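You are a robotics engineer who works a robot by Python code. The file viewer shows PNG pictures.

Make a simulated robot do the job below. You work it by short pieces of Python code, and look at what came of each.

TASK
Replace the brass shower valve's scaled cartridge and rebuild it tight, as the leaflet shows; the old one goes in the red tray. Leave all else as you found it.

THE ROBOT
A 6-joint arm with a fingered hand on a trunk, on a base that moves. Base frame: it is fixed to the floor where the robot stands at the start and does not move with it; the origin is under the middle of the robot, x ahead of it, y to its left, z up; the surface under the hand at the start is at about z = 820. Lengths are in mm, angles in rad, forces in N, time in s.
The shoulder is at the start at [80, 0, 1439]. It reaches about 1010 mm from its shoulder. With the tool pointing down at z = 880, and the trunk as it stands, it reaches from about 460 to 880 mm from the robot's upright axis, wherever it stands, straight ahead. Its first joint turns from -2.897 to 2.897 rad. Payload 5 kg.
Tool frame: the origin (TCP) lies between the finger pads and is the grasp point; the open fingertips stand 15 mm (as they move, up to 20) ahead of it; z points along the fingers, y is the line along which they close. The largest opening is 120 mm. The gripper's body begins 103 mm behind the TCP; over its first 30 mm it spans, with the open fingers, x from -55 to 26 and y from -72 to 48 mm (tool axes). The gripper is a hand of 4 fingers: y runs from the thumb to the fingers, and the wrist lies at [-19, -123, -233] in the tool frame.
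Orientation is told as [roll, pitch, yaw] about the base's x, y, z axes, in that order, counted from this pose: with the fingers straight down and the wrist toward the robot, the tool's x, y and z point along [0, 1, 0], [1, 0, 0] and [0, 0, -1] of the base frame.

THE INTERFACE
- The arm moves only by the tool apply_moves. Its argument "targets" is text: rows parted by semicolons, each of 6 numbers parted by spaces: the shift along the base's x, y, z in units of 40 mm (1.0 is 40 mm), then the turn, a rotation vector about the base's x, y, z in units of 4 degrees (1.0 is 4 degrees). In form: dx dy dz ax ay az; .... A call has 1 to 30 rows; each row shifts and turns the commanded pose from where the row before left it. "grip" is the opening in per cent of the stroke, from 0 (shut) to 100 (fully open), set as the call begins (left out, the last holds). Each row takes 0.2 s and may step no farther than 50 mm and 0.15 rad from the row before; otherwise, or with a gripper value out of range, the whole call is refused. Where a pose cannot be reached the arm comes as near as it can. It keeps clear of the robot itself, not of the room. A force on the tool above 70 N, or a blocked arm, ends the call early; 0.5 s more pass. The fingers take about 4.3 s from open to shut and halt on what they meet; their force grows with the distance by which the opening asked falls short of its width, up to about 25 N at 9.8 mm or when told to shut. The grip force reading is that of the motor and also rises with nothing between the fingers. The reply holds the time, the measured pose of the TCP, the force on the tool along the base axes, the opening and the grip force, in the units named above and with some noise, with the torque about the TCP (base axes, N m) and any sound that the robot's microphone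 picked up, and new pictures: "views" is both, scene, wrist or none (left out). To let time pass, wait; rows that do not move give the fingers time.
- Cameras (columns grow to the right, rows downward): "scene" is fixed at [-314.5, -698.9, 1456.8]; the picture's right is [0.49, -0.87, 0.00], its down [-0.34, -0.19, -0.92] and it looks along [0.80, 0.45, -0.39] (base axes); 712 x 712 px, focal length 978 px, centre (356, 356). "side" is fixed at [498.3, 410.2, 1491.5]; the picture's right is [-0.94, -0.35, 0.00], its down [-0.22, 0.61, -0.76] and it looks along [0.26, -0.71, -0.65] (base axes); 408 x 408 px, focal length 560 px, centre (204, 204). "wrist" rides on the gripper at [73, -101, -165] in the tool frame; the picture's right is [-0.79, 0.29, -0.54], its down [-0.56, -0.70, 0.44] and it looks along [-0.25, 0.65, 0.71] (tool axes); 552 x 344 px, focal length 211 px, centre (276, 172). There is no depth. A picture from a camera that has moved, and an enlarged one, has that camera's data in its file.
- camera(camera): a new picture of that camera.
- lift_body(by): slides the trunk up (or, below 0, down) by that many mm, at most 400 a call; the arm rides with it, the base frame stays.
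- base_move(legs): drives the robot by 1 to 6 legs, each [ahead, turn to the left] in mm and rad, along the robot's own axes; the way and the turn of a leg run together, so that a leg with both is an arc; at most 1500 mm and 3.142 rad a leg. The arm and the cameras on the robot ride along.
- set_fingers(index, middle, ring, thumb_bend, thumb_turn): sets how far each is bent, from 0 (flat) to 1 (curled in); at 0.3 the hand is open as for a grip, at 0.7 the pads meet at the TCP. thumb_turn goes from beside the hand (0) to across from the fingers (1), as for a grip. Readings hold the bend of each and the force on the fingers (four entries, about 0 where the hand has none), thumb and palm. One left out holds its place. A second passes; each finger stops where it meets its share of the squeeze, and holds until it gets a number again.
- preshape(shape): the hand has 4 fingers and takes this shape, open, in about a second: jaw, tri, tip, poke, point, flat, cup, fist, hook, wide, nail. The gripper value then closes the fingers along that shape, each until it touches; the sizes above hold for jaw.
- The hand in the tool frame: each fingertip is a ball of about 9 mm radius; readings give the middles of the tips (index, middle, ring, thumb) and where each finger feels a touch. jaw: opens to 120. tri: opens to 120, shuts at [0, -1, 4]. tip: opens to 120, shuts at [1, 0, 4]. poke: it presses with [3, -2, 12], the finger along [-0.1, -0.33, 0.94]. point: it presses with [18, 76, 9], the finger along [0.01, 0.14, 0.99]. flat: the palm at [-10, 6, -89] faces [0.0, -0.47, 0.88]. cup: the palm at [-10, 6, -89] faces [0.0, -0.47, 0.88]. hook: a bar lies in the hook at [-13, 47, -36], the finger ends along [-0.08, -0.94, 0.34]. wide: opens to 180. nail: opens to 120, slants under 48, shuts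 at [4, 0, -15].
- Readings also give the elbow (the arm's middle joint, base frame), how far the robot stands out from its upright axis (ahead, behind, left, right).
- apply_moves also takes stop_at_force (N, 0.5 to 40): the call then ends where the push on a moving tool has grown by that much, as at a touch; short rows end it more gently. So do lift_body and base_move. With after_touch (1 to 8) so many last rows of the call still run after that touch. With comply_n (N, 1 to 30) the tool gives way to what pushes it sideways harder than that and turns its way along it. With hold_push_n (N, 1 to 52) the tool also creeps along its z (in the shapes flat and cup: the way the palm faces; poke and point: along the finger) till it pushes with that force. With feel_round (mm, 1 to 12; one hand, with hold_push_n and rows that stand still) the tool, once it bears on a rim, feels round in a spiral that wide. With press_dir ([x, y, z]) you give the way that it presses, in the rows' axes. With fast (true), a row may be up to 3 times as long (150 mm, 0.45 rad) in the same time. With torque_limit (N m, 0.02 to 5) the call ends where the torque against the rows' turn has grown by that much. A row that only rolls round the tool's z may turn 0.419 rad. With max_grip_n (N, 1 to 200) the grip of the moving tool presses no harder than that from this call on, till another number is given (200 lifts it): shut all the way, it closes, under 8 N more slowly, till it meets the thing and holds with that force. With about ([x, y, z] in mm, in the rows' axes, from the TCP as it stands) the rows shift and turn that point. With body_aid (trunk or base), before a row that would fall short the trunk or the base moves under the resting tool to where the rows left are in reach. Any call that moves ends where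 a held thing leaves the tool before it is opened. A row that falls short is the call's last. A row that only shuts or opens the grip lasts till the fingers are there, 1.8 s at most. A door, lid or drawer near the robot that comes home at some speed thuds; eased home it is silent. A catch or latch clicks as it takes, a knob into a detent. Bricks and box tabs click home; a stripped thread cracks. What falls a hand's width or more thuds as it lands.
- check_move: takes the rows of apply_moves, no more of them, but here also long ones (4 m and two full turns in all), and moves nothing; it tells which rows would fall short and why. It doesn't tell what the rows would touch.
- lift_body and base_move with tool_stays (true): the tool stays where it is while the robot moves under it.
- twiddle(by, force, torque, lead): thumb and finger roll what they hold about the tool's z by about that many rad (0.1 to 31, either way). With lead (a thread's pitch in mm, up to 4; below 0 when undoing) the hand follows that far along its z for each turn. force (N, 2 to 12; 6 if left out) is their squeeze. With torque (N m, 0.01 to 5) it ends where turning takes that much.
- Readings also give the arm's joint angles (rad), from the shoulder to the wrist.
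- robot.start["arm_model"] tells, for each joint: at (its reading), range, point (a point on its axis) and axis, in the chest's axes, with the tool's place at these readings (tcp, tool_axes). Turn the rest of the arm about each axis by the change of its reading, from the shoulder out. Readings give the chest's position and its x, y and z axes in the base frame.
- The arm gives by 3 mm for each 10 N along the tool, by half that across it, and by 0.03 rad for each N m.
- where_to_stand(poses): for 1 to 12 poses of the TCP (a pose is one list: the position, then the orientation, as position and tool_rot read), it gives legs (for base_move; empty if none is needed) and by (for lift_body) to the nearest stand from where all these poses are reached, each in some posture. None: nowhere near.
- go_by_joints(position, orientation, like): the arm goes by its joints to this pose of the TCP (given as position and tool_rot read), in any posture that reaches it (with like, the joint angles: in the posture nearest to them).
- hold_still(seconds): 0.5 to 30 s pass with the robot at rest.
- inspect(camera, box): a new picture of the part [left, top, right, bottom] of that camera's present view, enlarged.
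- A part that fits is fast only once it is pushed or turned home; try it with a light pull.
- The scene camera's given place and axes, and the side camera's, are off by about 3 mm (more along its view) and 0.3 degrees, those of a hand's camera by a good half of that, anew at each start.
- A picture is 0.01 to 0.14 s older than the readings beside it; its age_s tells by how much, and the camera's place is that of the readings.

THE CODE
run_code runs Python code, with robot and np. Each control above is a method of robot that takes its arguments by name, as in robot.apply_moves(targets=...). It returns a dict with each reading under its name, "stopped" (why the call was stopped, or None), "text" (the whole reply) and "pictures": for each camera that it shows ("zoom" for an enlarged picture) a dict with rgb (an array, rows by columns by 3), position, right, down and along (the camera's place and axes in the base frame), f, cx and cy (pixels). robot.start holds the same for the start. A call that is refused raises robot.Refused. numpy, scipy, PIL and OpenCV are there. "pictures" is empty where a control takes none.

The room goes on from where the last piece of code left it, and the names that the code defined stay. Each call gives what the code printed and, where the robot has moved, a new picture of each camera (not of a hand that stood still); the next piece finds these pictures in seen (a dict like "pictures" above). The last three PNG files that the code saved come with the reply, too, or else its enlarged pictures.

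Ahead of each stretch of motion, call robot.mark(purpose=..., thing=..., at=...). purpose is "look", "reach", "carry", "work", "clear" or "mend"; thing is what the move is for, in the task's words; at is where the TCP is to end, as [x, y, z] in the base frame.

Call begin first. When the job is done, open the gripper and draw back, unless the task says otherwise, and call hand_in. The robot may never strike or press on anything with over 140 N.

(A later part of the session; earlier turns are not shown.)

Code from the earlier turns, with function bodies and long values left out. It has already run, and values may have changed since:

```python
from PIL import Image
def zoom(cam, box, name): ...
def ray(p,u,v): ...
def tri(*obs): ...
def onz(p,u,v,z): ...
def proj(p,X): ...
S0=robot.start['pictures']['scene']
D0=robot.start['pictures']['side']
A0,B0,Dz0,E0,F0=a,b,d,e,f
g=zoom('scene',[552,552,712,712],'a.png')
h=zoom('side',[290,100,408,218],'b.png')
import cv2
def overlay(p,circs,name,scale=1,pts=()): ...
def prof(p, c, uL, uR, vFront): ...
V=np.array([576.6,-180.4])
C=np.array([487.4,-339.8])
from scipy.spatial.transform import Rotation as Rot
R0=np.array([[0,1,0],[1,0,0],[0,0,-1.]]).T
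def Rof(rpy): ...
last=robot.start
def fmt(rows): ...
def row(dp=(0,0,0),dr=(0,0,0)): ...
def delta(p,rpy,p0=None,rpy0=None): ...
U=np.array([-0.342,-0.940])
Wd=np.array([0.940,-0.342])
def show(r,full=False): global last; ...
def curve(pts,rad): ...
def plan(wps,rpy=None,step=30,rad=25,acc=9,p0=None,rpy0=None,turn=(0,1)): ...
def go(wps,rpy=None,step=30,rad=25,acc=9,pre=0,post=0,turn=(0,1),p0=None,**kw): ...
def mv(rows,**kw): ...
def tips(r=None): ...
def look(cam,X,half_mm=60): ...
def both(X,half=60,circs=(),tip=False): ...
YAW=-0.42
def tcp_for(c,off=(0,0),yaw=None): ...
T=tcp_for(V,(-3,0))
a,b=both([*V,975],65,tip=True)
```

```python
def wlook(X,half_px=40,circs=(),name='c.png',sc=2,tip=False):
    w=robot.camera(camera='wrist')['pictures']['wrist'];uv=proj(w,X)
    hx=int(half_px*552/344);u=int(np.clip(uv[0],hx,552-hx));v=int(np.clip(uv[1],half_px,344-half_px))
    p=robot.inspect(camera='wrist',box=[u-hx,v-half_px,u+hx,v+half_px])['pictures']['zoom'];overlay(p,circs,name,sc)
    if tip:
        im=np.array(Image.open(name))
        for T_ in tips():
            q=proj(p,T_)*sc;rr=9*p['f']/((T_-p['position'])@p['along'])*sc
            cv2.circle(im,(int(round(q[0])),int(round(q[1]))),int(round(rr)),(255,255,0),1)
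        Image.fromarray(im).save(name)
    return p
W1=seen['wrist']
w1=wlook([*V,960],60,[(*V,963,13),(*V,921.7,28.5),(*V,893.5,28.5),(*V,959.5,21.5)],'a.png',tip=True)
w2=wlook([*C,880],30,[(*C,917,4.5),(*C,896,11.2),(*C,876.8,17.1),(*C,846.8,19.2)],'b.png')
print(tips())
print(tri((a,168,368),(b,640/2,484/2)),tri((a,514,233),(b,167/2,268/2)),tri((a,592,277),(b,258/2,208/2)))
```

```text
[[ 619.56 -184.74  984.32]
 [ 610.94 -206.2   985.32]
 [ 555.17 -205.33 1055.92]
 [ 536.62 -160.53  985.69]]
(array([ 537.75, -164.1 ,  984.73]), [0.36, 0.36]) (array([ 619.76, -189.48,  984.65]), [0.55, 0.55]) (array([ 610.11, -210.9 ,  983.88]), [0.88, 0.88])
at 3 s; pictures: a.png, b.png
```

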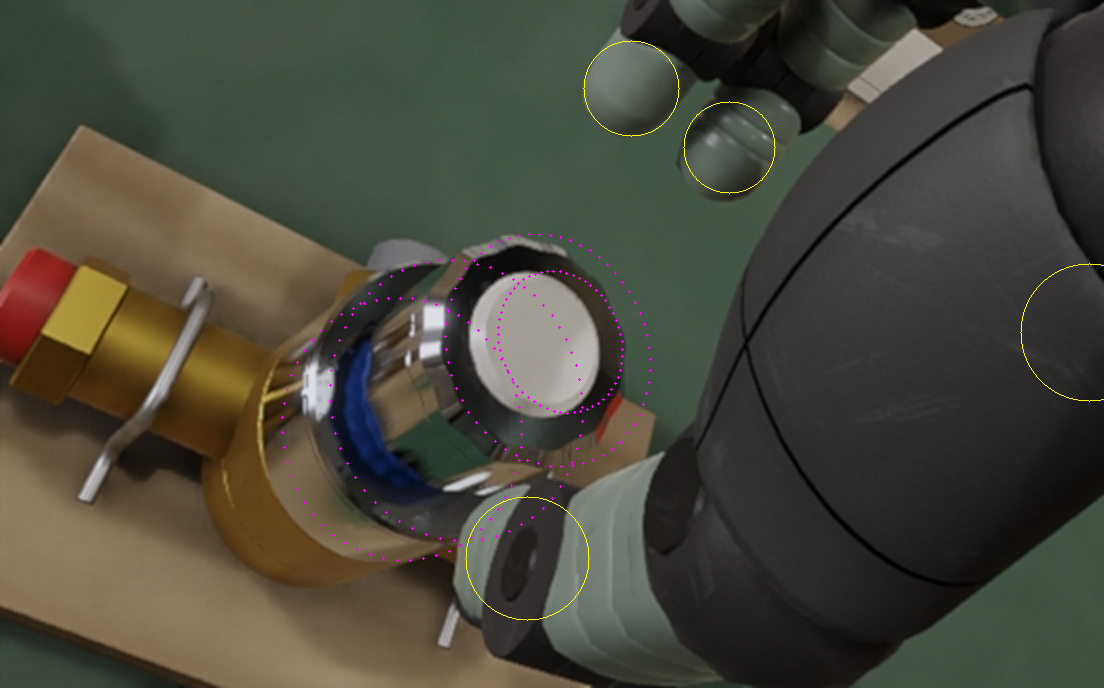

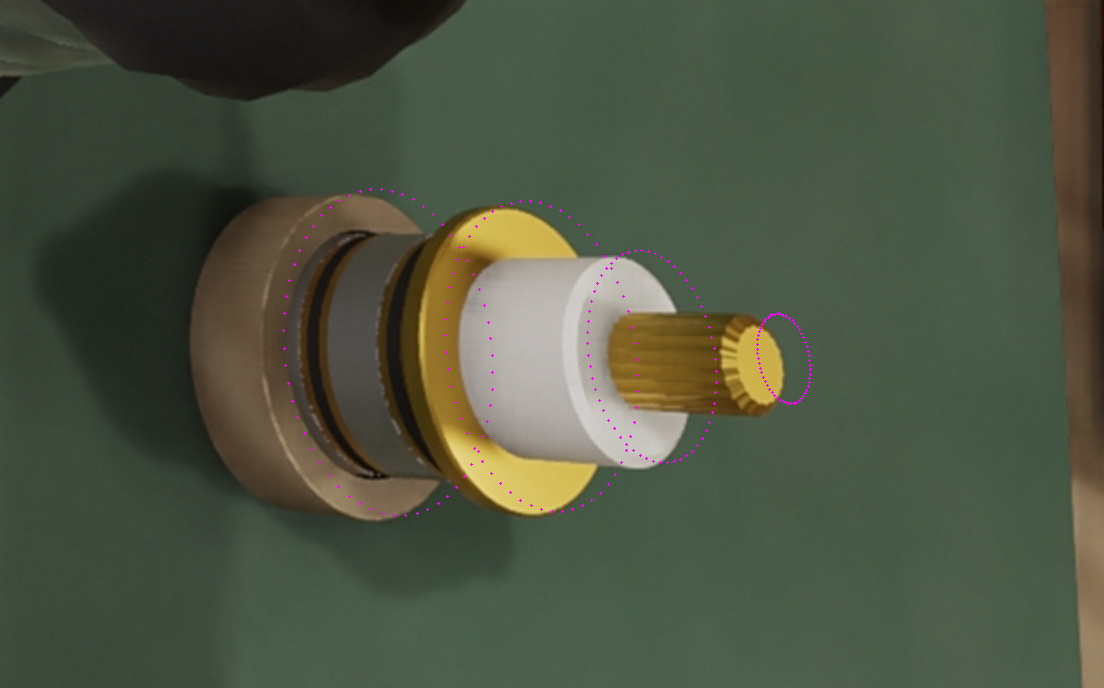

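```python
print(onz(w1,535/2,345/2,963.7),onz(w2,761/2,366/2,917.8))
Vr=np.array([576.3,-175.9])
T=tcp_for(Vr,(0.4,0))
robot.mark(purpose='reach',thing='chrome knob of the valve',at=[*T,953])
go([[*T,975],[*T,953]],[0,0,YAW],rad=10,grip=47)
mv([row()],grip=0,max_grip_n=20)
a,b=both([*V,945],55,tip=False)
```

```text
[ 574.88 -174.43  963.7 ] [ 487.03 -334.69  917.8 ]
time_s: 4.5 | position: [577.1, -173.9, 953.8] | tool_rot: [-0.002, 0.004, -0.42] | contact_force: [0.4, 0.1, -0.2] | ft_torque: [-0.01, -0.03, 0.0] | width: 55.8 | gripper_force: 0.1 | bend: [0.51, 0.51, 0.95, 0.51, 1.0] | finger forces: [0.0, 0.0, 0.0, 0.1, 0.0, 0.0] | fingertips: [[11.5, 37.0, 5.8], [-12.8, 38.0, 4.5], [-33.3, -8.6, -64.3], [-1.0, -37.2, 3.1]] | joints allow a turn about the tool's z of: [1.396, -1.571]
time_s: 6.2 | position: [577.5, -174.1, 953.8] | tool_rot: [-0.002, 0.002, -0.421] | contact_force: [0.7, -0.6, -0.3] | mean force: [0.57, -0.17, 0.04] | ft_torque: [0.01, 0.0, -0.05] | width: 33.6 | gripper_force: 17.7 | bend: [0.6, 0.6, 0.98, 0.57, 1.0] | finger forces: [7.9, 5.6, 0.1, 0.0, 12.7, 0.0] | fingertips: [[12.6, 23.7, 4.7], [-11.0, 23.2, 4.1], [-31.7, -8.7, -70.9], [0.3, -27.5, 2.6]] | touch: [[9.3, 18.4, 5.2], [-8.1, 18.9, 4.7], -, [0.3, -20.9, 2.0]] | joints allow a turn about the tool's z of: [1.396, -1.571]
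at 6 s; pictures: scene, wrist, side, a.png, b.png
```

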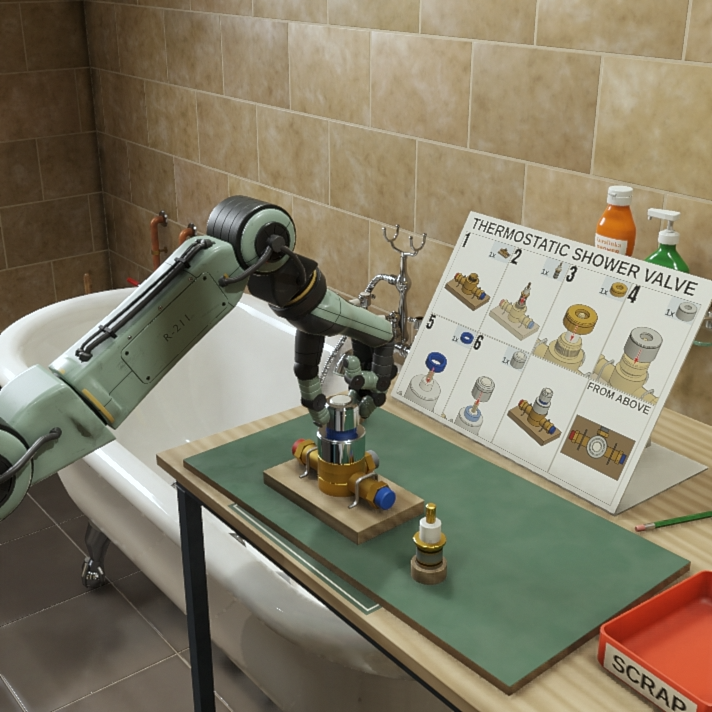

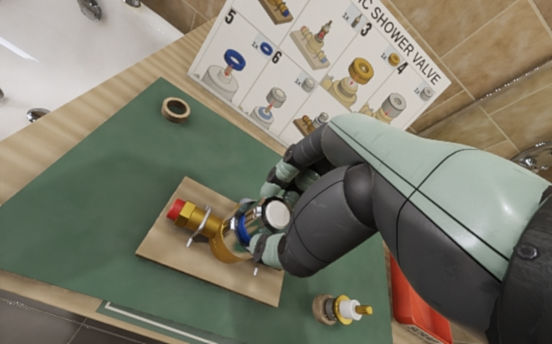

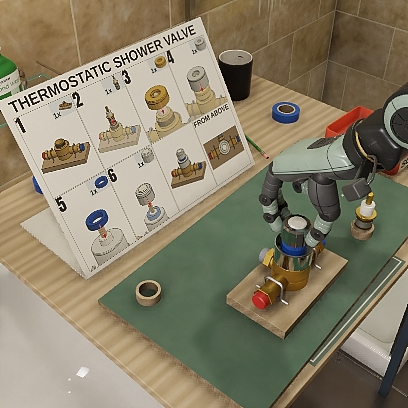

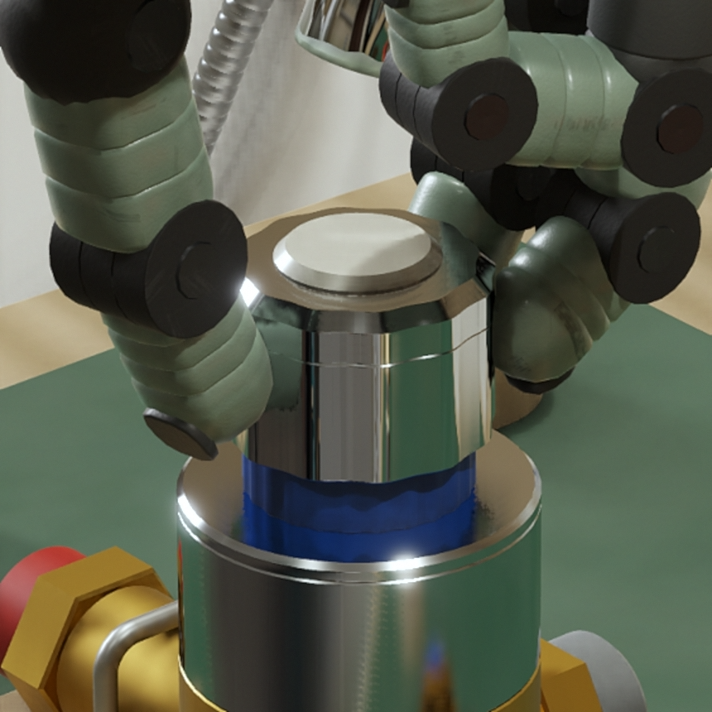

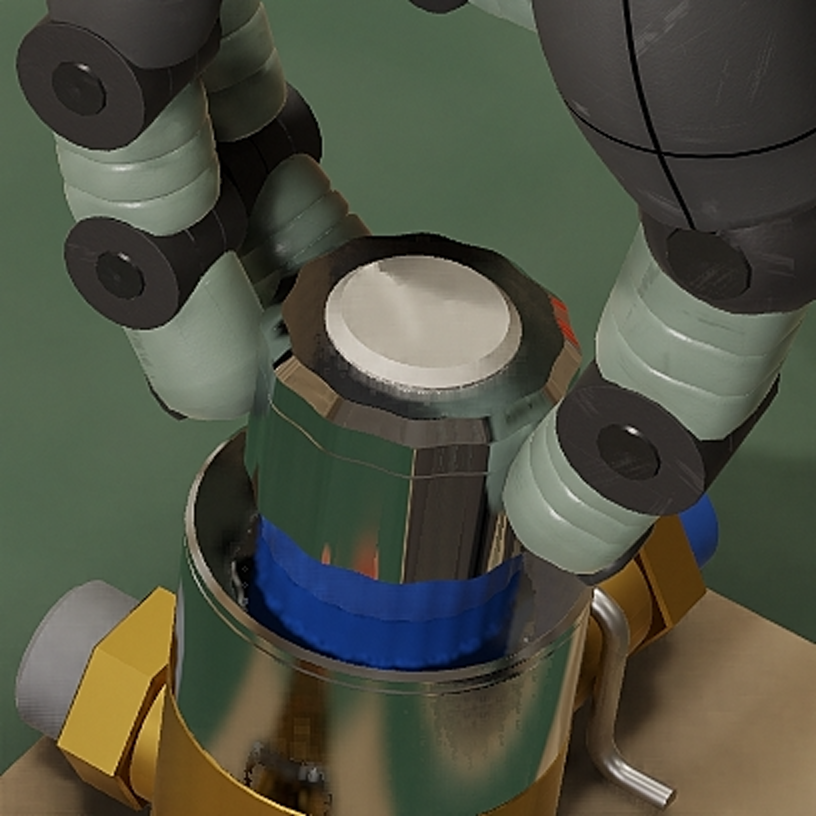

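```python
def centre(r=None):
    r=r or last
    P=np.array([t for t in r['touch'] if t is not None and not isinstance(t,str)],float)
    A_=np.c_[2*P[:,:2],np.ones(len(P))];s=np.linalg.lstsq(A_,(P[:,:2]**2).sum(1),rcond=None)[0]
    c=np.r_[s[:2],P[:,2].mean()];return c,np.sqrt(s[2]+s[0]**2+s[1]**2),np.array(r['position'])+Rof(r['tool_rot'])@c
print(last['touch']);print(centre())
G={'knob':dict(last)}
robot.mark(purpose='work',thing='chrome knob: pull it off',at=[577.5,-174.1,984])
mv([row((0,0,3))]*4+[row((0,0,4.5))]*4,stop_at_force=25)
a,b=both([*V,955],55)
```

```text
[[9.3, 18.4, 5.2], [-8.1, 18.9, 4.7], None, [0.3, -20.9, 2.0]]
(array([ 0.06, -0.16,  3.97]), np.float64(20.737039616862695), array([ 577.36, -173.98,  949.83]))
time_s: 8.2 | position: [578.1, -175.6, 984.2] | tool_rot: [-0.002, -0.001, -0.424] | contact_force: [-0.1, -0.2, -0.7] | ft_torque: [0.0, 0.01, 0.04] | width: 32.2 | gripper_force: 19.7 | bend: [0.6, 0.6, 1.0, 0.58, 1.0] | finger forces: [10.0, 8.1, 0.1, 0.0, 17.7, 0.1] | fingertips: [[12.6, 23.7, 4.7], [-10.1, 24.0, 4.5], [-33.9, -4.2, -78.6], [0.3, -27.5, 2.6]] | touch: [[10.5, 18.3, 4.7], [-8.1, 18.9, 5.4], -, [-1.5, -20.9, 2.9]] | joints allow a turn about the tool's z of: [1.222, -1.396] | heard: pop
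at 8 s; pictures: scene, wrist, side, a.png, b.png
```

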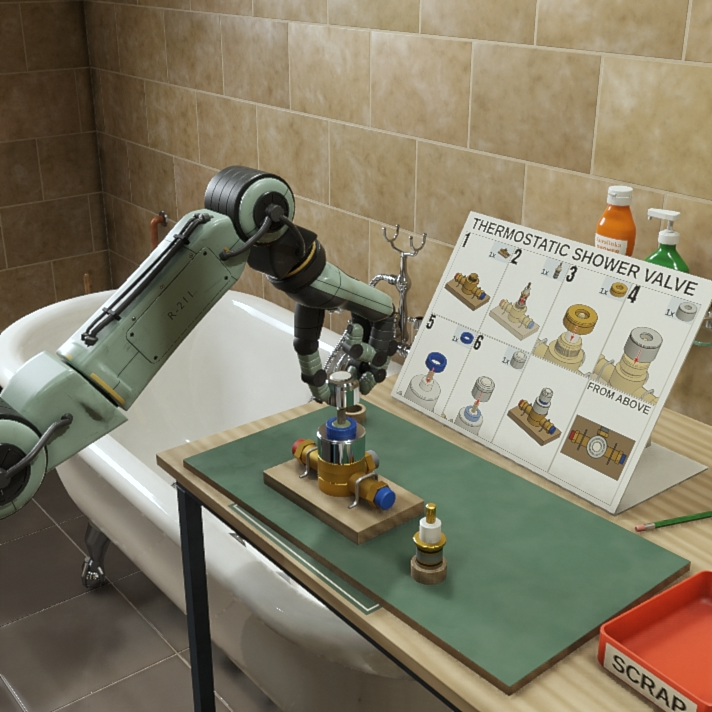

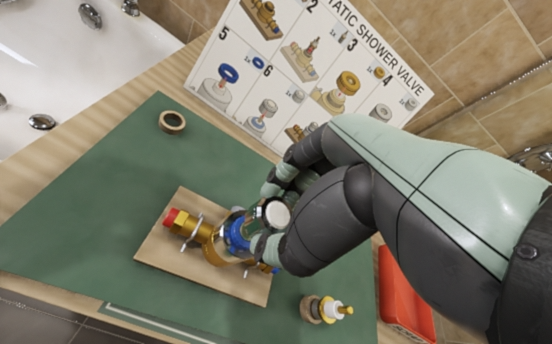

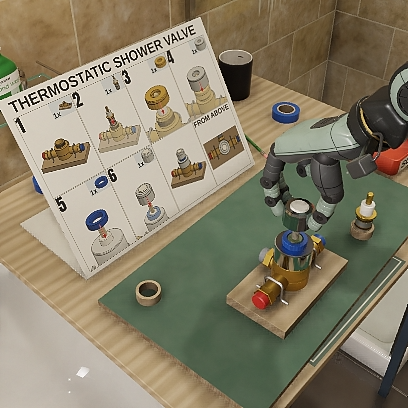

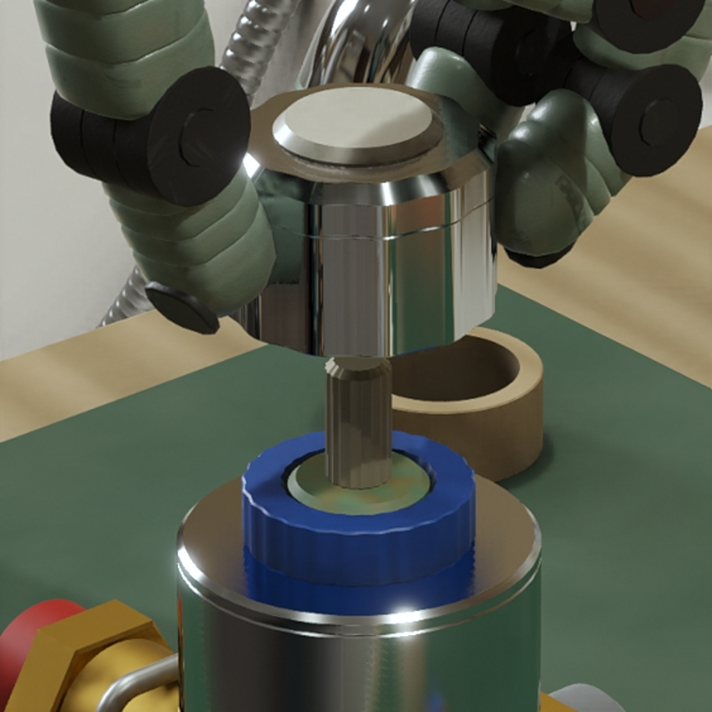

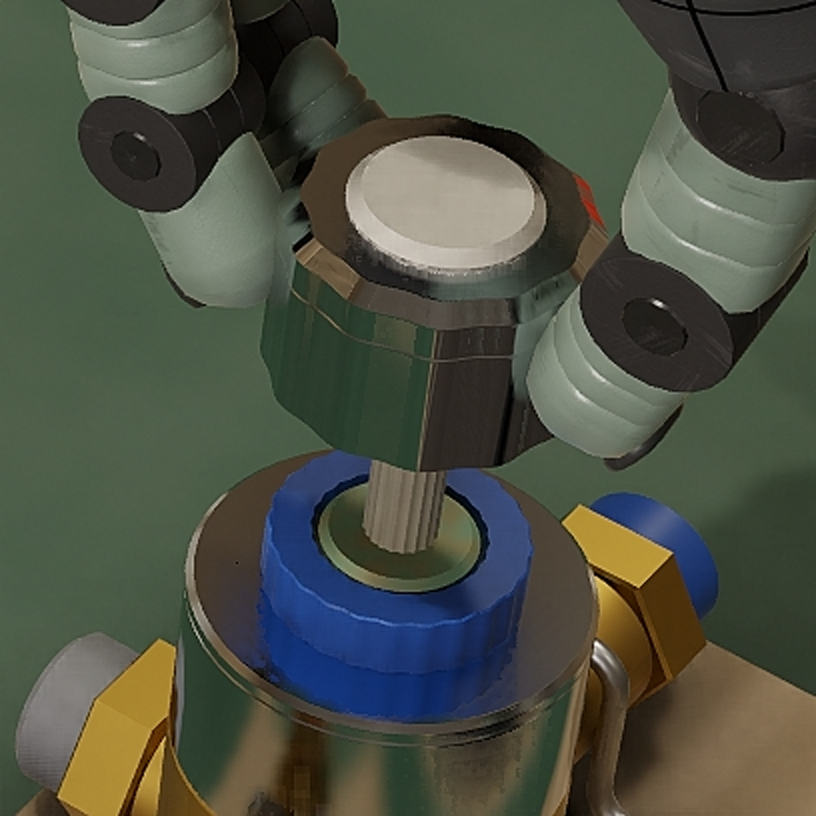

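```python
Vr=np.array([577.3,-174.4])
print('blue top',prof(a,V,242,475,537),'blue bot',prof(a,V,243,475,585),'stem',prof(a,V,325,392,383),'white',prof(a,V,288,429,515))
A_ring=a;B_ring=b
park={n:Vr+122*Wd+u*U for n,u in dict(knob=200,ring=135,sleeve=65,nut=-10).items()}
print(park)
P=park['knob']
robot.mark(purpose='carry',thing='chrome knob, to the mat',at=[*P,850])
go([[*Vr,1000],[*P,990],[*P,857]],[0,0,YAW],step=42,rad=[14,80],acc=11)
mv([row((0,0,-2))]*7,stop_at_force=2.5)
a,b=both([P[0],P[1]-5,850],55)
```

```text
blue top [932.6   36.28] blue bot [924.29  36.22] stem [952.52  10.36] white [932.7   21.95]
{'knob': array([ 623.58, -404.12]), 'ring': array([ 645.81, -343.02]), 'sleeve': array([ 669.75, -277.22]), 'nut': array([ 695.4 , -206.72])}
time_s: 10.9 | position: [622.6, -405.6, 856.4] | tool_rot: [0.0, 0.0, -0.422] | contact_force: [-0.3, 0.2, -1.0] | ft_torque: [0.01, 0.02, 0.0] | width: 32.6 | gripper_force: 20.6 | bend: [0.6, 0.6, 1.0, 0.57, 1.0] | finger forces: [11.1, 7.5, 0.0, 0.0, 18.2, 0.0] | fingertips: [[12.6, 23.7, 4.7], [-10.1, 24.0, 4.5], [-33.9, -4.2, -78.6], [1.5, -28.8, 3.6]] | touch: [[10.2, 17.8, 4.6], [-8.1, 18.9, 3.8], -, [-0.2, -20.7, 2.6]] | joints allow a turn about the tool's z of: [1.745, -0.873]
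time_s: 12.4 | position: [623.7, -404.1, 851.9] | tool_rot: [-0.002, -0.001, -0.424] | contact_force: [0.5, 0.8, -0.3] | ft_torque: [0.03, -0.02, -0.01] | width: 32.1 | gripper_force: 20.2 | bend: [0.6, 0.6, 1.0, 0.58, 1.0] | finger forces: [10.4, 8.0, 0.1, 0.0, 17.4, 0.0] | fingertips: [[12.6, 23.7, 4.7], [-10.1, 24.0, 4.5], [-33.9, -4.2, -78.6], [1.5, -28.8, 3.6]] | touch: [[10.6, 17.4, 4.9], [-7.6, 18.9, 3.7], -, [0.2, -20.7, 2.8]] | joints allow a turn about the tool's z of: [1.745, -0.873] | stopped in row 5: the force on the tool changed by as much as was asked; the commanded pose now lies on the row's line, as far along as the tool got
at 12 s; pictures: scene, wrist, side, a.png, b.png
```

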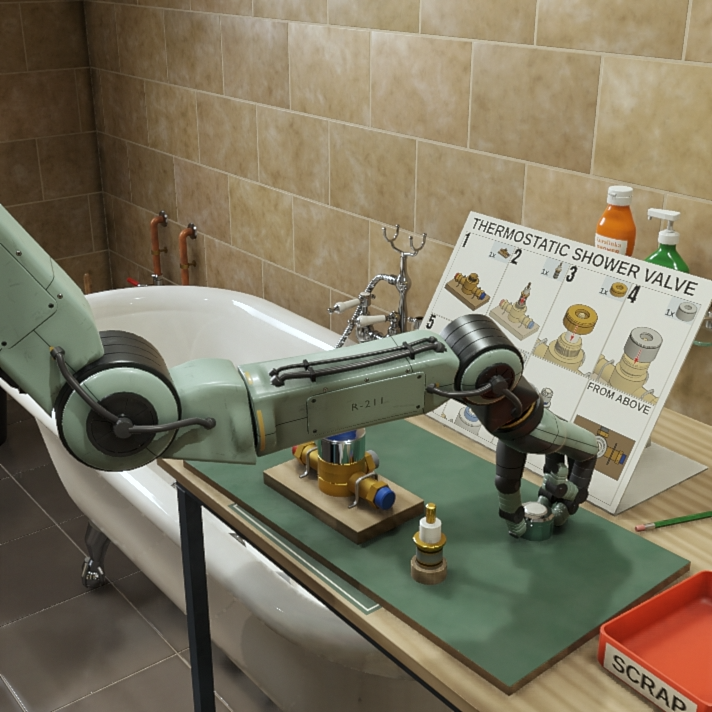

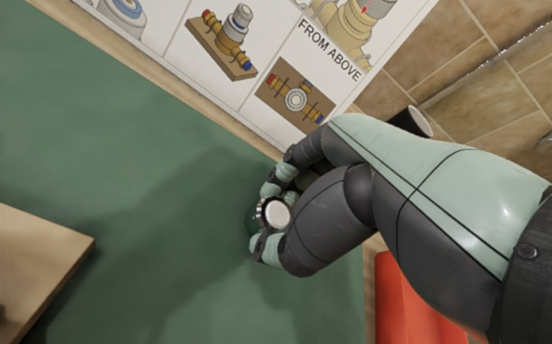

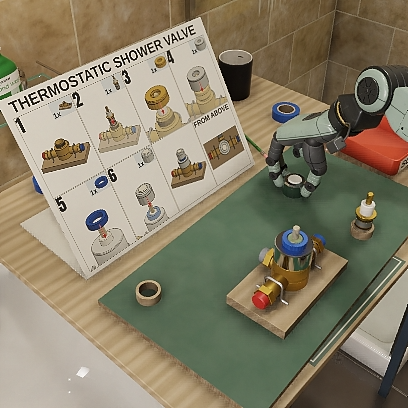

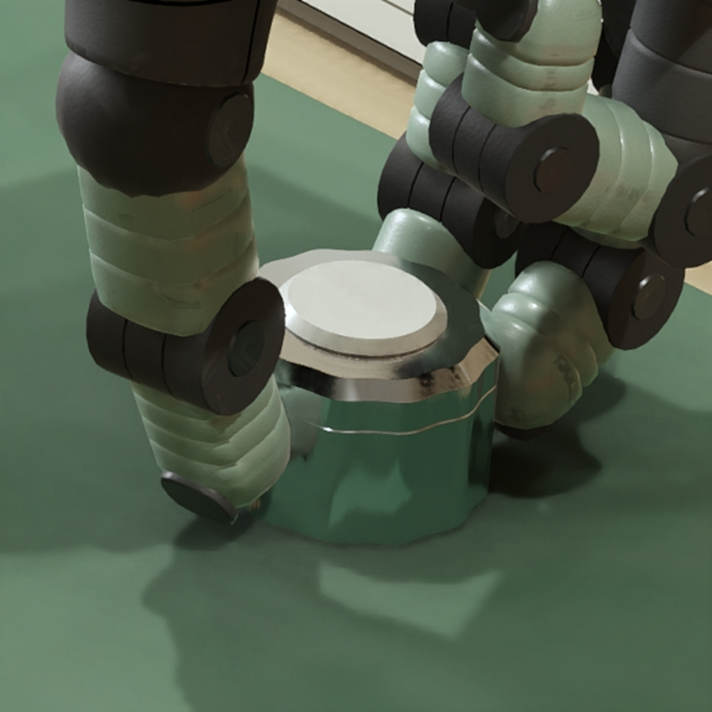

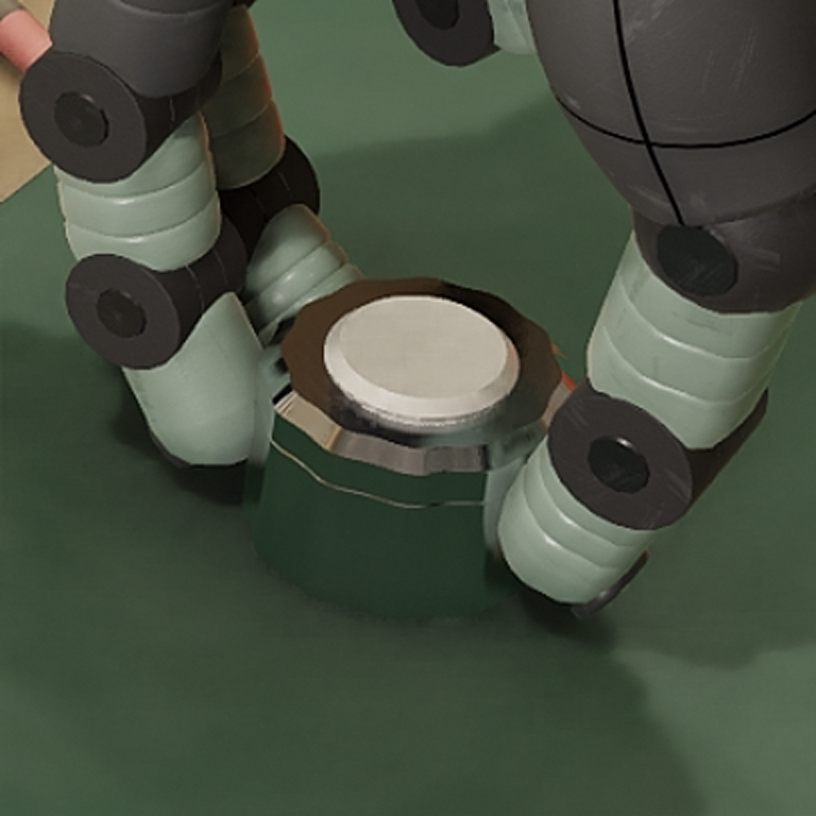

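```python
PL={'knob':dict(last)}
P=park['knob']
robot.mark(purpose='clear',thing='chrome knob',at=[*P,885])
mv([row()],grip=45)
T=tcp_for(Vr,(0.3,0))
robot.mark(purpose='reach',thing='blue ring of the valve',at=[*T,938])
go([[*P,985],[*T,995],[*T,962]],[0,-0.02,YAW],step=42,rad=[85,25],acc=11,turn=(0.15,0.9))
go([[*T,942]],[0,-0.02,YAW],grip=36)
d_=np.r_[T-np.array(last['position'][:2]),0]*0.5
mv([row(d_+(0,0,-1.5))]+[row((0,0,-1.2))]*5,stop_at_force=2)
a,b=both([*V,938],45)
k1=look('scene',[*P,850],40);k2=look('side',[*P,850],40)
Image.fromarray(np.hstack([k1['rgb'],cv2.resize(k2['rgb'],(712,712))])).save('c.png')
```

```text
time_s: 14.0 | position: [623.6, -404.1, 851.8] | tool_rot: [-0.002, -0.001, -0.424] | contact_force: [1.1, 0.6, -0.2] | mean force: [-0.04, 0.07, 0.14] | ft_torque: [-0.01, 0.01, 0.0] | width: 54.3 | gripper_force: 0.0 | bend: [0.52, 0.52, 0.95, 0.51, 1.0] | finger forces: [0.0, 0.0, 0.1, 0.1, 0.0, 0.0] | fingertips: [[10.9, 36.0, 5.8], [-10.6, 36.7, 5.3], [-32.9, -7.5, -65.6], [0.0, -37.9, 2.7]] | joints allow a turn about the tool's z of: [1.745, -0.873]
time_s: 17.1 | position: [575.1, -173.3, 961.1] | tool_rot: [0.005, -0.018, -0.411] | contact_force: [-0.5, 0.3, -0.4] | ft_torque: [0.02, -0.02, 0.02] | width: 54.4 | gripper_force: 0.0 | bend: [0.52, 0.52, 0.95, 0.51, 1.0] | finger forces: [0.1, 0.0, 0.1, 0.1, 0.1, 0.1] | fingertips: [[10.9, 36.0, 5.8], [-10.6, 36.7, 5.3], [-32.9, -7.5, -65.6], [1.2, -38.0, 3.1]] | joints allow a turn about the tool's z of: [1.396, -1.571]
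time_s: 18.2 | position: [578.1, -175.5, 941.5] | tool_rot: [-0.001, -0.024, -0.419] | contact_force: [-0.2, 0.9, -0.3] | ft_torque: [0.01, 0.01, 0.0] | width: 41.8 | gripper_force: 0.0 | bend: [0.57, 0.56, 0.95, 0.56, 1.0] | finger forces: [0.0, 0.1, 0.0, 0.0, 0.0, 0.0] | fingertips: [[11.1, 29.1, 4.8], [-11.3, 30.0, 4.5], [-32.9, -7.5, -65.6], [0.3, -30.0, 2.9]] | joints allow a turn about the tool's z of: [1.396, -1.745]
time_s: 20.2 | position: [577.5, -177.1, 936.9] | tool_rot: [-0.001, -0.023, -0.419] | contact_force: [0.0, 0.0, 1.9] | ft_torque: [0.04, 0.04, -0.04] | width: 41.8 | gripper_force: 0.0 | bend: [0.55, 0.56, 0.95, 0.57, 1.0] | finger forces: [0.0, 0.0, 0.0, 0.1, 2.4, 0.0] | fingertips: [[11.4, 30.9, 4.7], [-11.3, 30.0, 4.5], [-32.9, -7.6, -65.3], [-0.5, -31.3, 3.7]] | touch: [-, -, -, [0.3, -30.2, 12.1]] | joints allow a turn about the tool's z of: [1.396, -1.745] | stopped in row 6: the force on the tool changed by as much as was asked; the commanded pose now lies on the row's line, as far along as the tool got
at 20 s; pictures: scene, wrist, side, a.png, b.png, c.png
```

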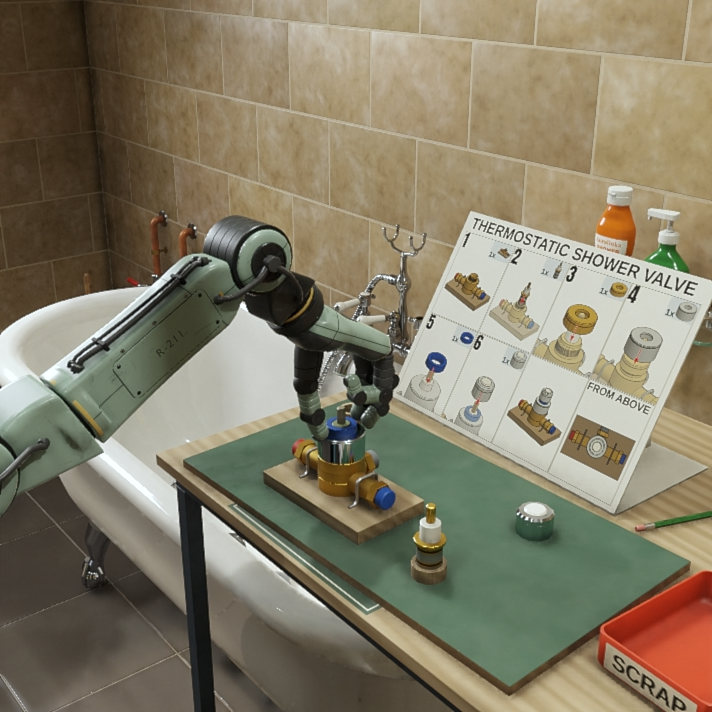

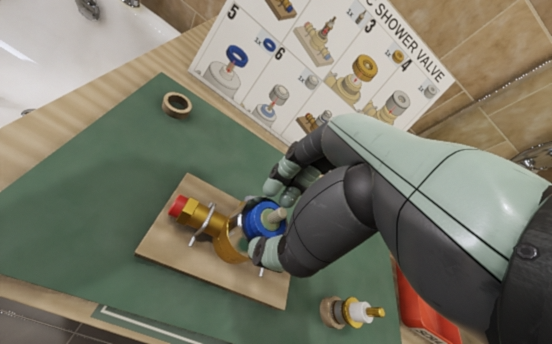

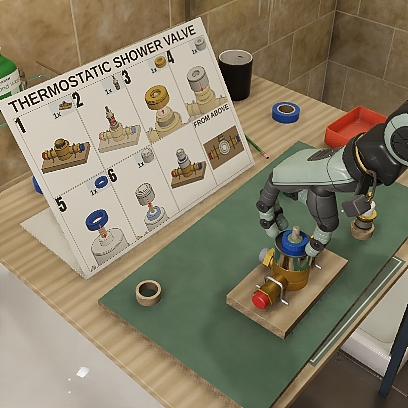

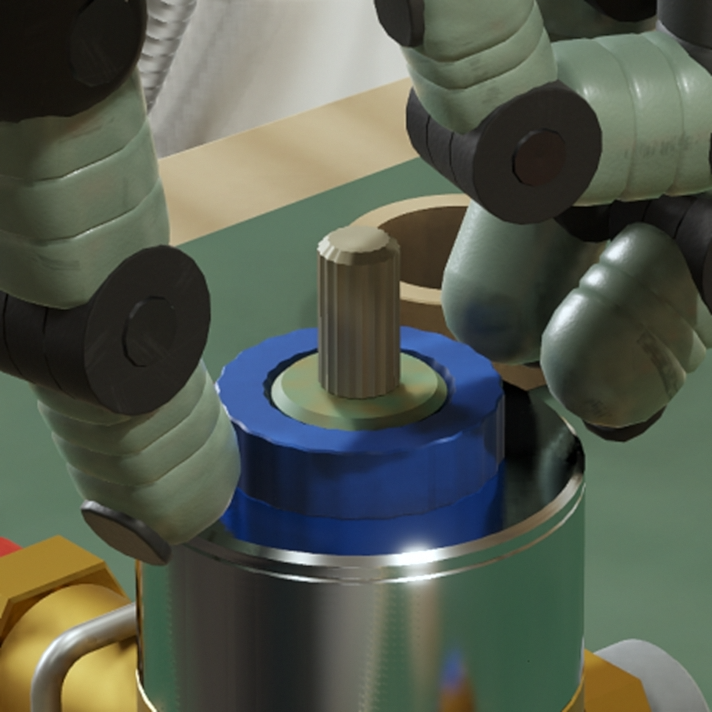

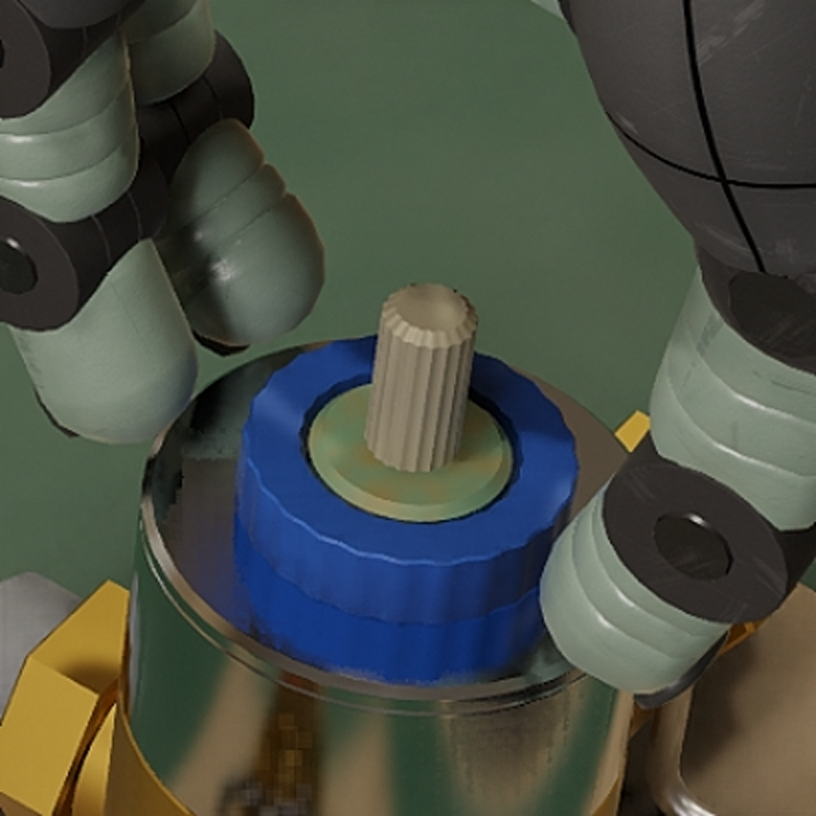

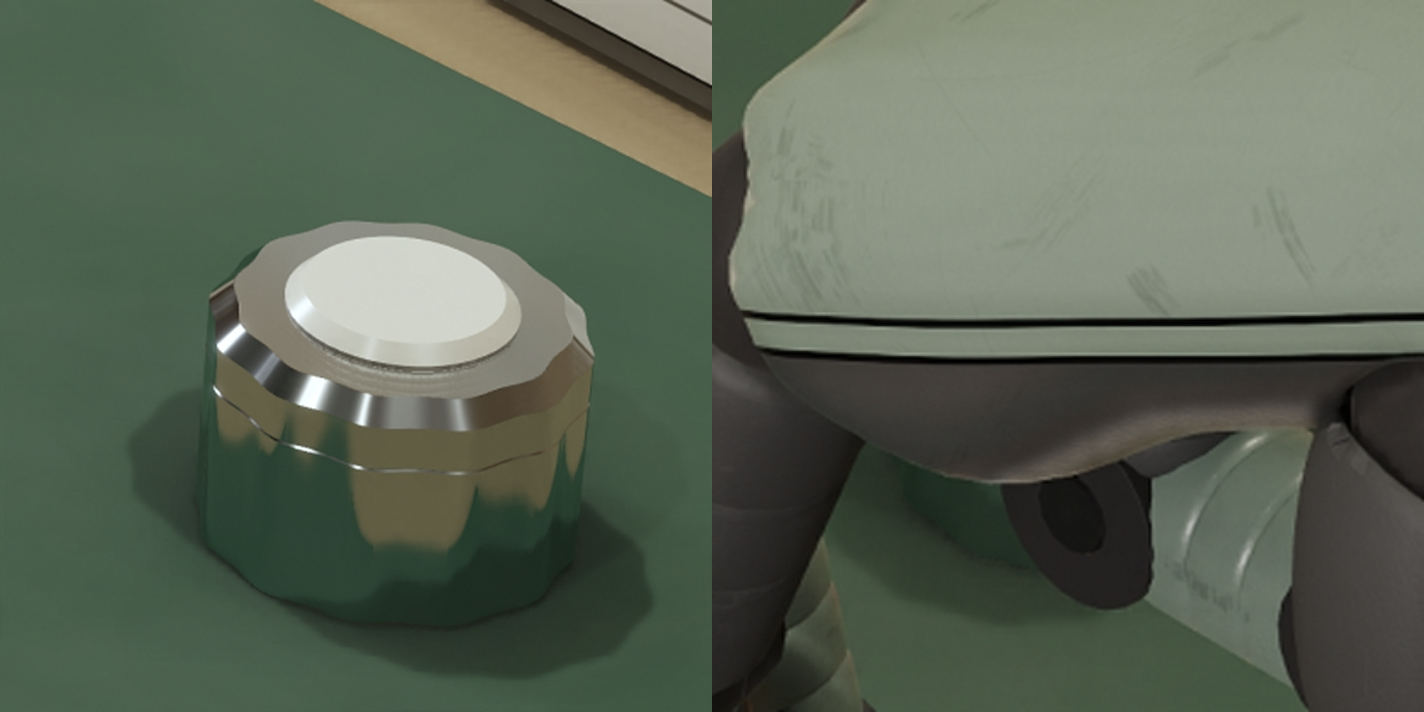

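```python
K1=k1
mv([row((-0.2,2.2,0.2)),row(),row(),row(),row(),row()],grip=0,max_grip_n=16)
print(centre())
a,b=both([*V,938],45)
```

```text
time_s: 21.9 | position: [576.3, -174.0, 937.8] | tool_rot: [-0.002, -0.028, -0.421] | contact_force: [-2.8, 0.6, 4.2] | mean force: [-0.98, -0.85, 3.96] | ft_torque: [-0.07, -0.14, -0.08] | width: 31.8 | gripper_force: 13.7 | bend: [0.59, 0.61, 0.99, 0.6, 1.0] | finger forces: [8.9, 1.2, 0.0, 0.1, 10.5, 0.0] | fingertips: [[11.8, 24.2, 5.4], [-10.9, 24.6, 3.4], [-32.7, -7.9, -71.3], [-0.2, -26.1, 3.7]] | touch: [[7.3, 26.0, 14.6], [-9.0, 16.8, 4.3], -, [-2.8, -25.7, 13.4]] | joints allow a turn about the tool's z of: [1.396, -1.745]
(array([12.25, -1.8 , 10.77]), np.float64(28.23933010674276), array([ 579.93, -162.23,  926.96]))
at 22 s; pictures: scene, wrist, side, a.png, b.png
```

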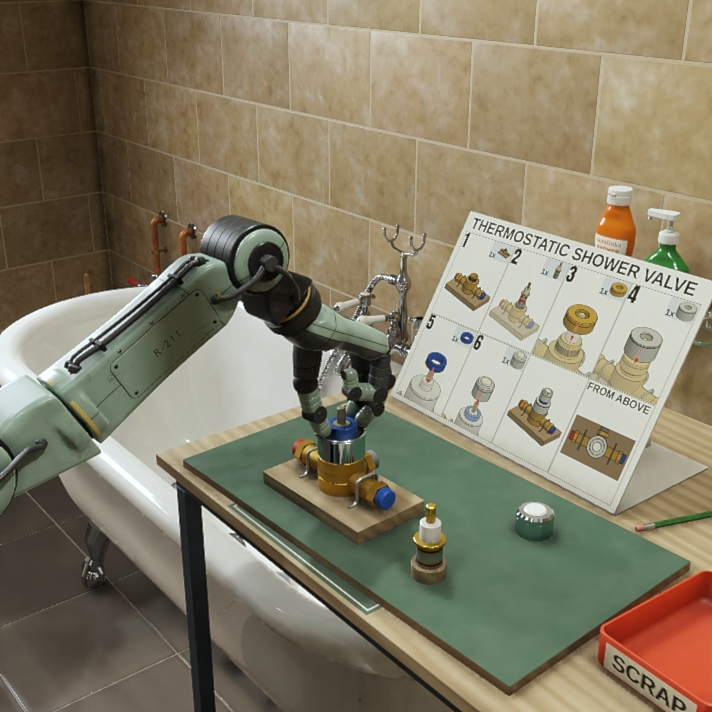

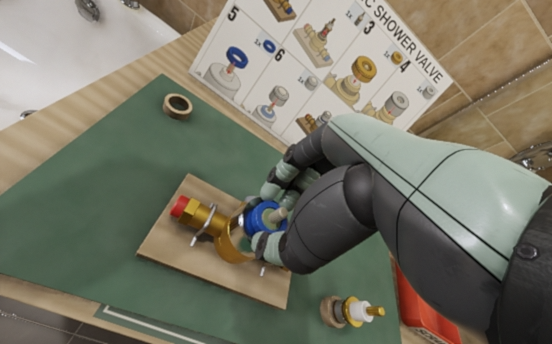

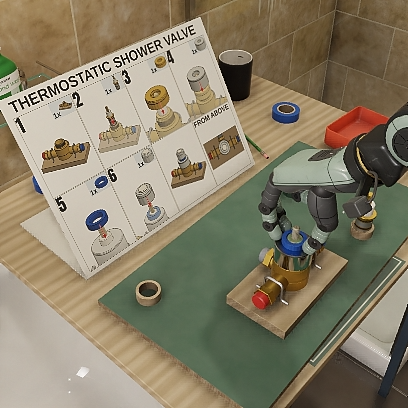

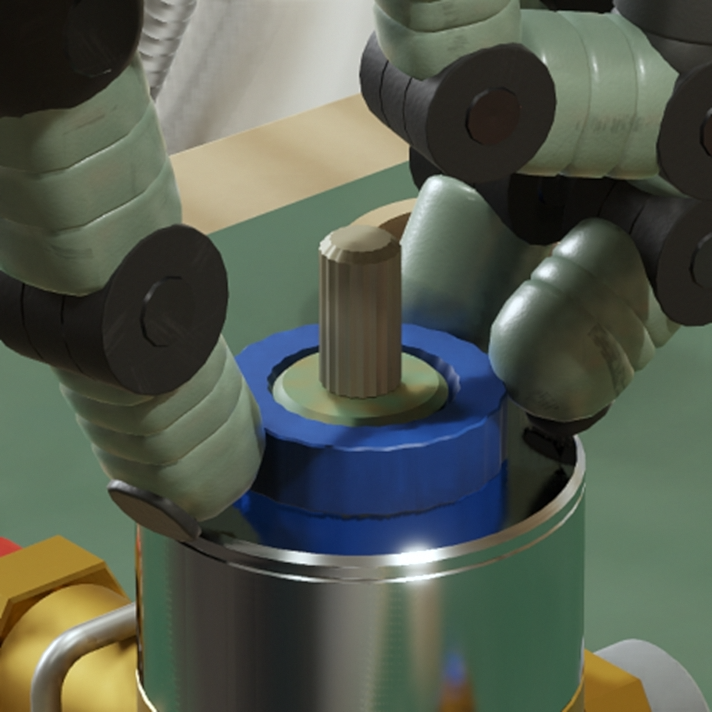

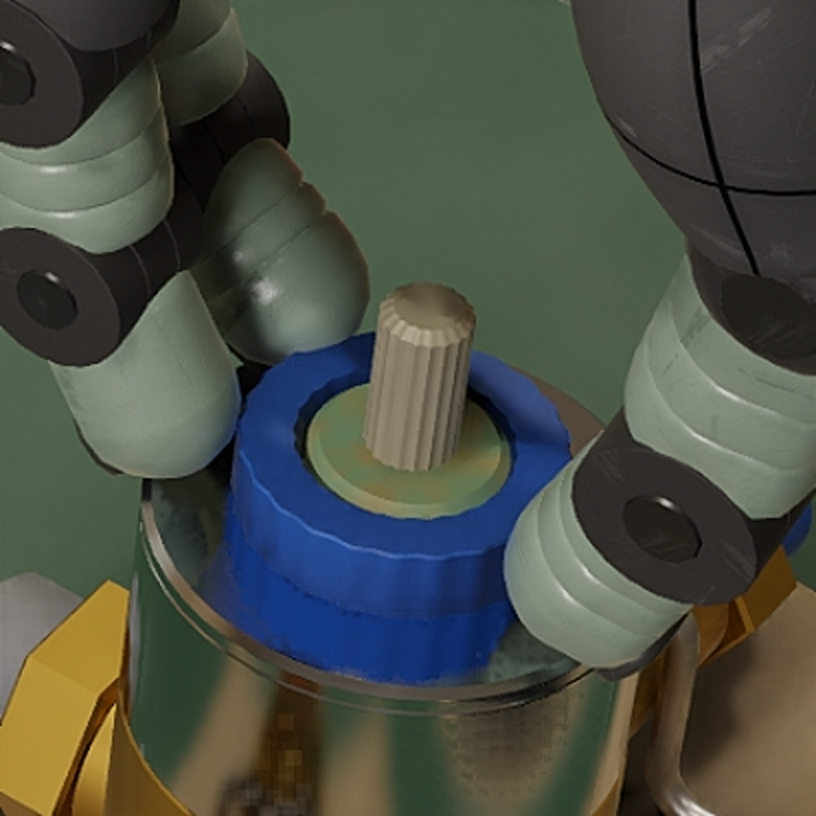

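```python
robot.mark(purpose='work',thing='blue ring: lift it off',at=[*Vr,975])
mv([row((0.3,0,0.6)),row((0.2,0,0.5)),row((0,0,0.3)),row((0,0,0.3)),row((0,0,0.5)),row((0,0,1)),row((0,0,2))])
print(centre())
a,b=both([*V,938],45)
```

```text
time_s: 23.8 | position: [576.9, -170.7, 942.6] | tool_rot: [-0.003, -0.028, -0.419] | contact_force: [-2.1, 1.7, 2.7] | ft_torque: [-0.04, -0.05, 0.02] | width: 28.7 | gripper_force: 15.7 | bend: [0.63, 0.61, 1.0, 0.61, 1.0] | finger forces: [4.9, 4.0, 0.0, 0.0, 11.1, 0.0] | fingertips: [[11.5, 19.8, 4.5], [-12.3, 23.5, 2.4], [-33.4, -4.8, -77.1], [0.4, -22.1, 2.9]] | touch: [[8.1, 16.5, 9.1], [-9.5, 18.9, 9.8], -, [-0.7, -13.3, 4.4]] | joints allow a turn about the tool's z of: [1.396, -1.745]
(array([-2.64,  3.47,  7.77]), np.float64(16.884099310273616), array([ 579.19, -174.63,  934.94]))
at 24 s; pictures: scene, wrist, side, a.png, b.png
```

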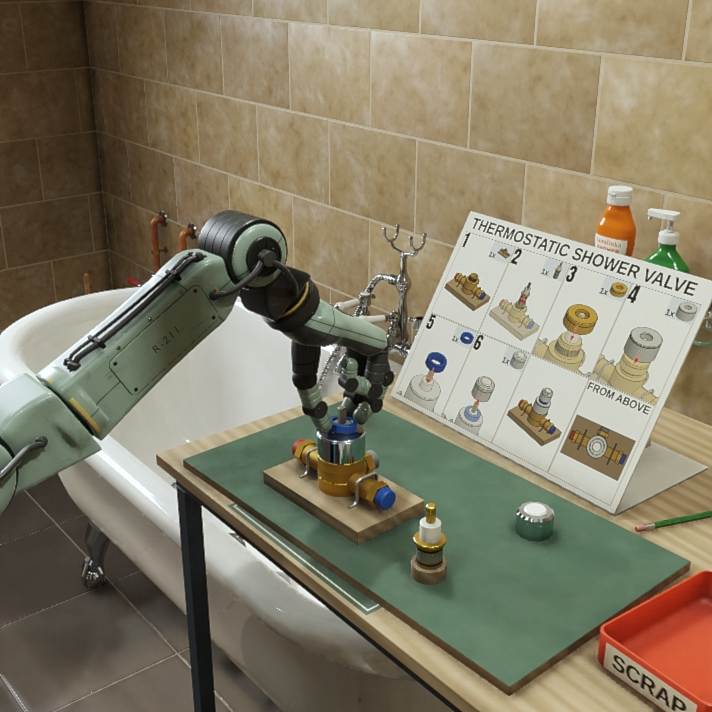

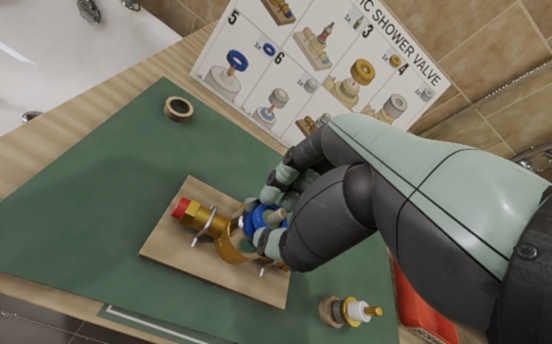

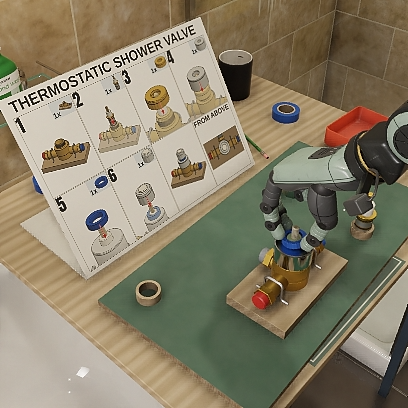

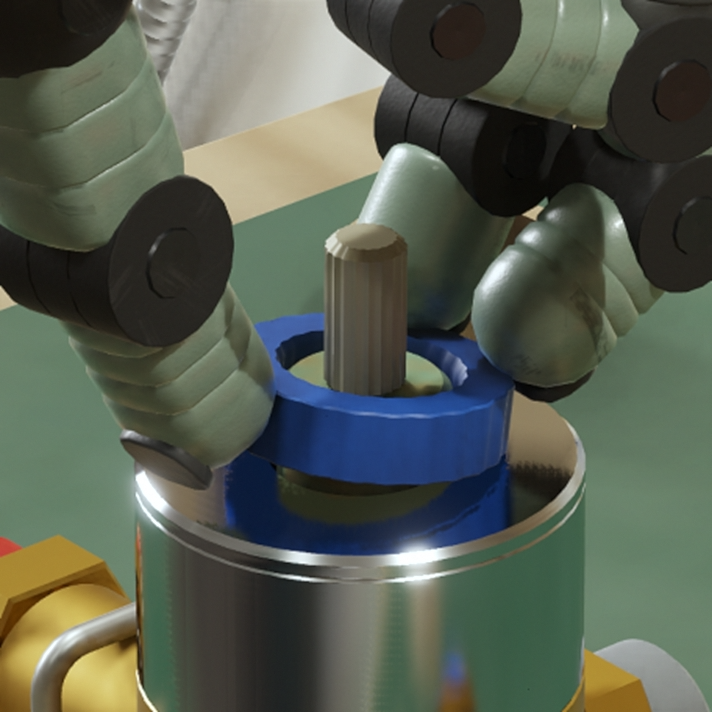

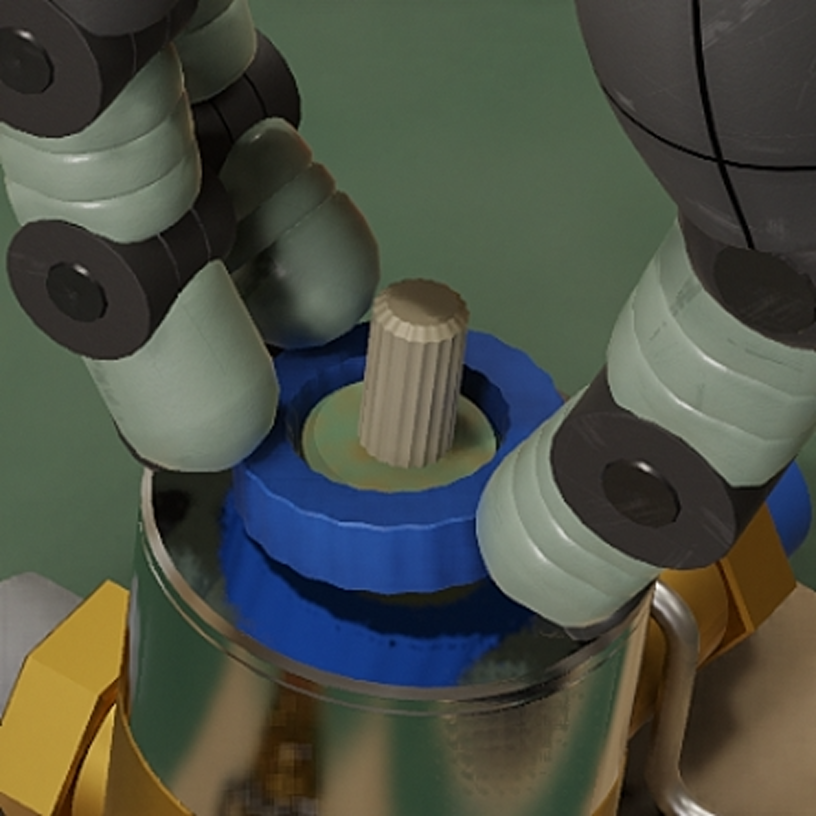

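```python
robot.mark(purpose='mend',thing='blue ring: grip it anew',at=[*Vr,939])
mv([row((0.2,-0.6,-2),(0.002,0.004,0)),row((0.2,-0.6,-1.5),(0.002,0.004,0)),row(),row(),row()],grip=34)
print(last['chest position'],last['robot x, y, heading'],last['joint angles'])
a,b=both([*V,932],38)
```

```text
time_s: 25.3 | position: [578.1, -174.3, 937.5] | tool_rot: [-0.003, -0.016, -0.418] | contact_force: [-0.6, 0.0, -0.4] | mean force: [-0.32, 0.51, 0.67] | ft_torque: [0.03, 0.01, 0.02] | width: 43.3 | gripper_force: 0.2 | bend: [0.56, 0.56, 0.96, 0.55, 1.0] | finger forces: [0.0, 0.0, 0.0, 0.1, 0.0, 0.1] | fingertips: [[9.9, 30.0, 3.8], [-12.2, 30.5, 5.7], [-32.5, -7.9, -66.4], [-0.1, -31.5, 2.5]] | joints allow a turn about the tool's z of: [1.396, -1.745]
[0.2, -1.3, 1439.6] [-0.9, -0.2, 0.002] [0.356, 0.112, 0.0, 1.963, -0.04, -1.414, 0.054]
at 25 s; pictures: scene, wrist, side, a.png, b.png
```

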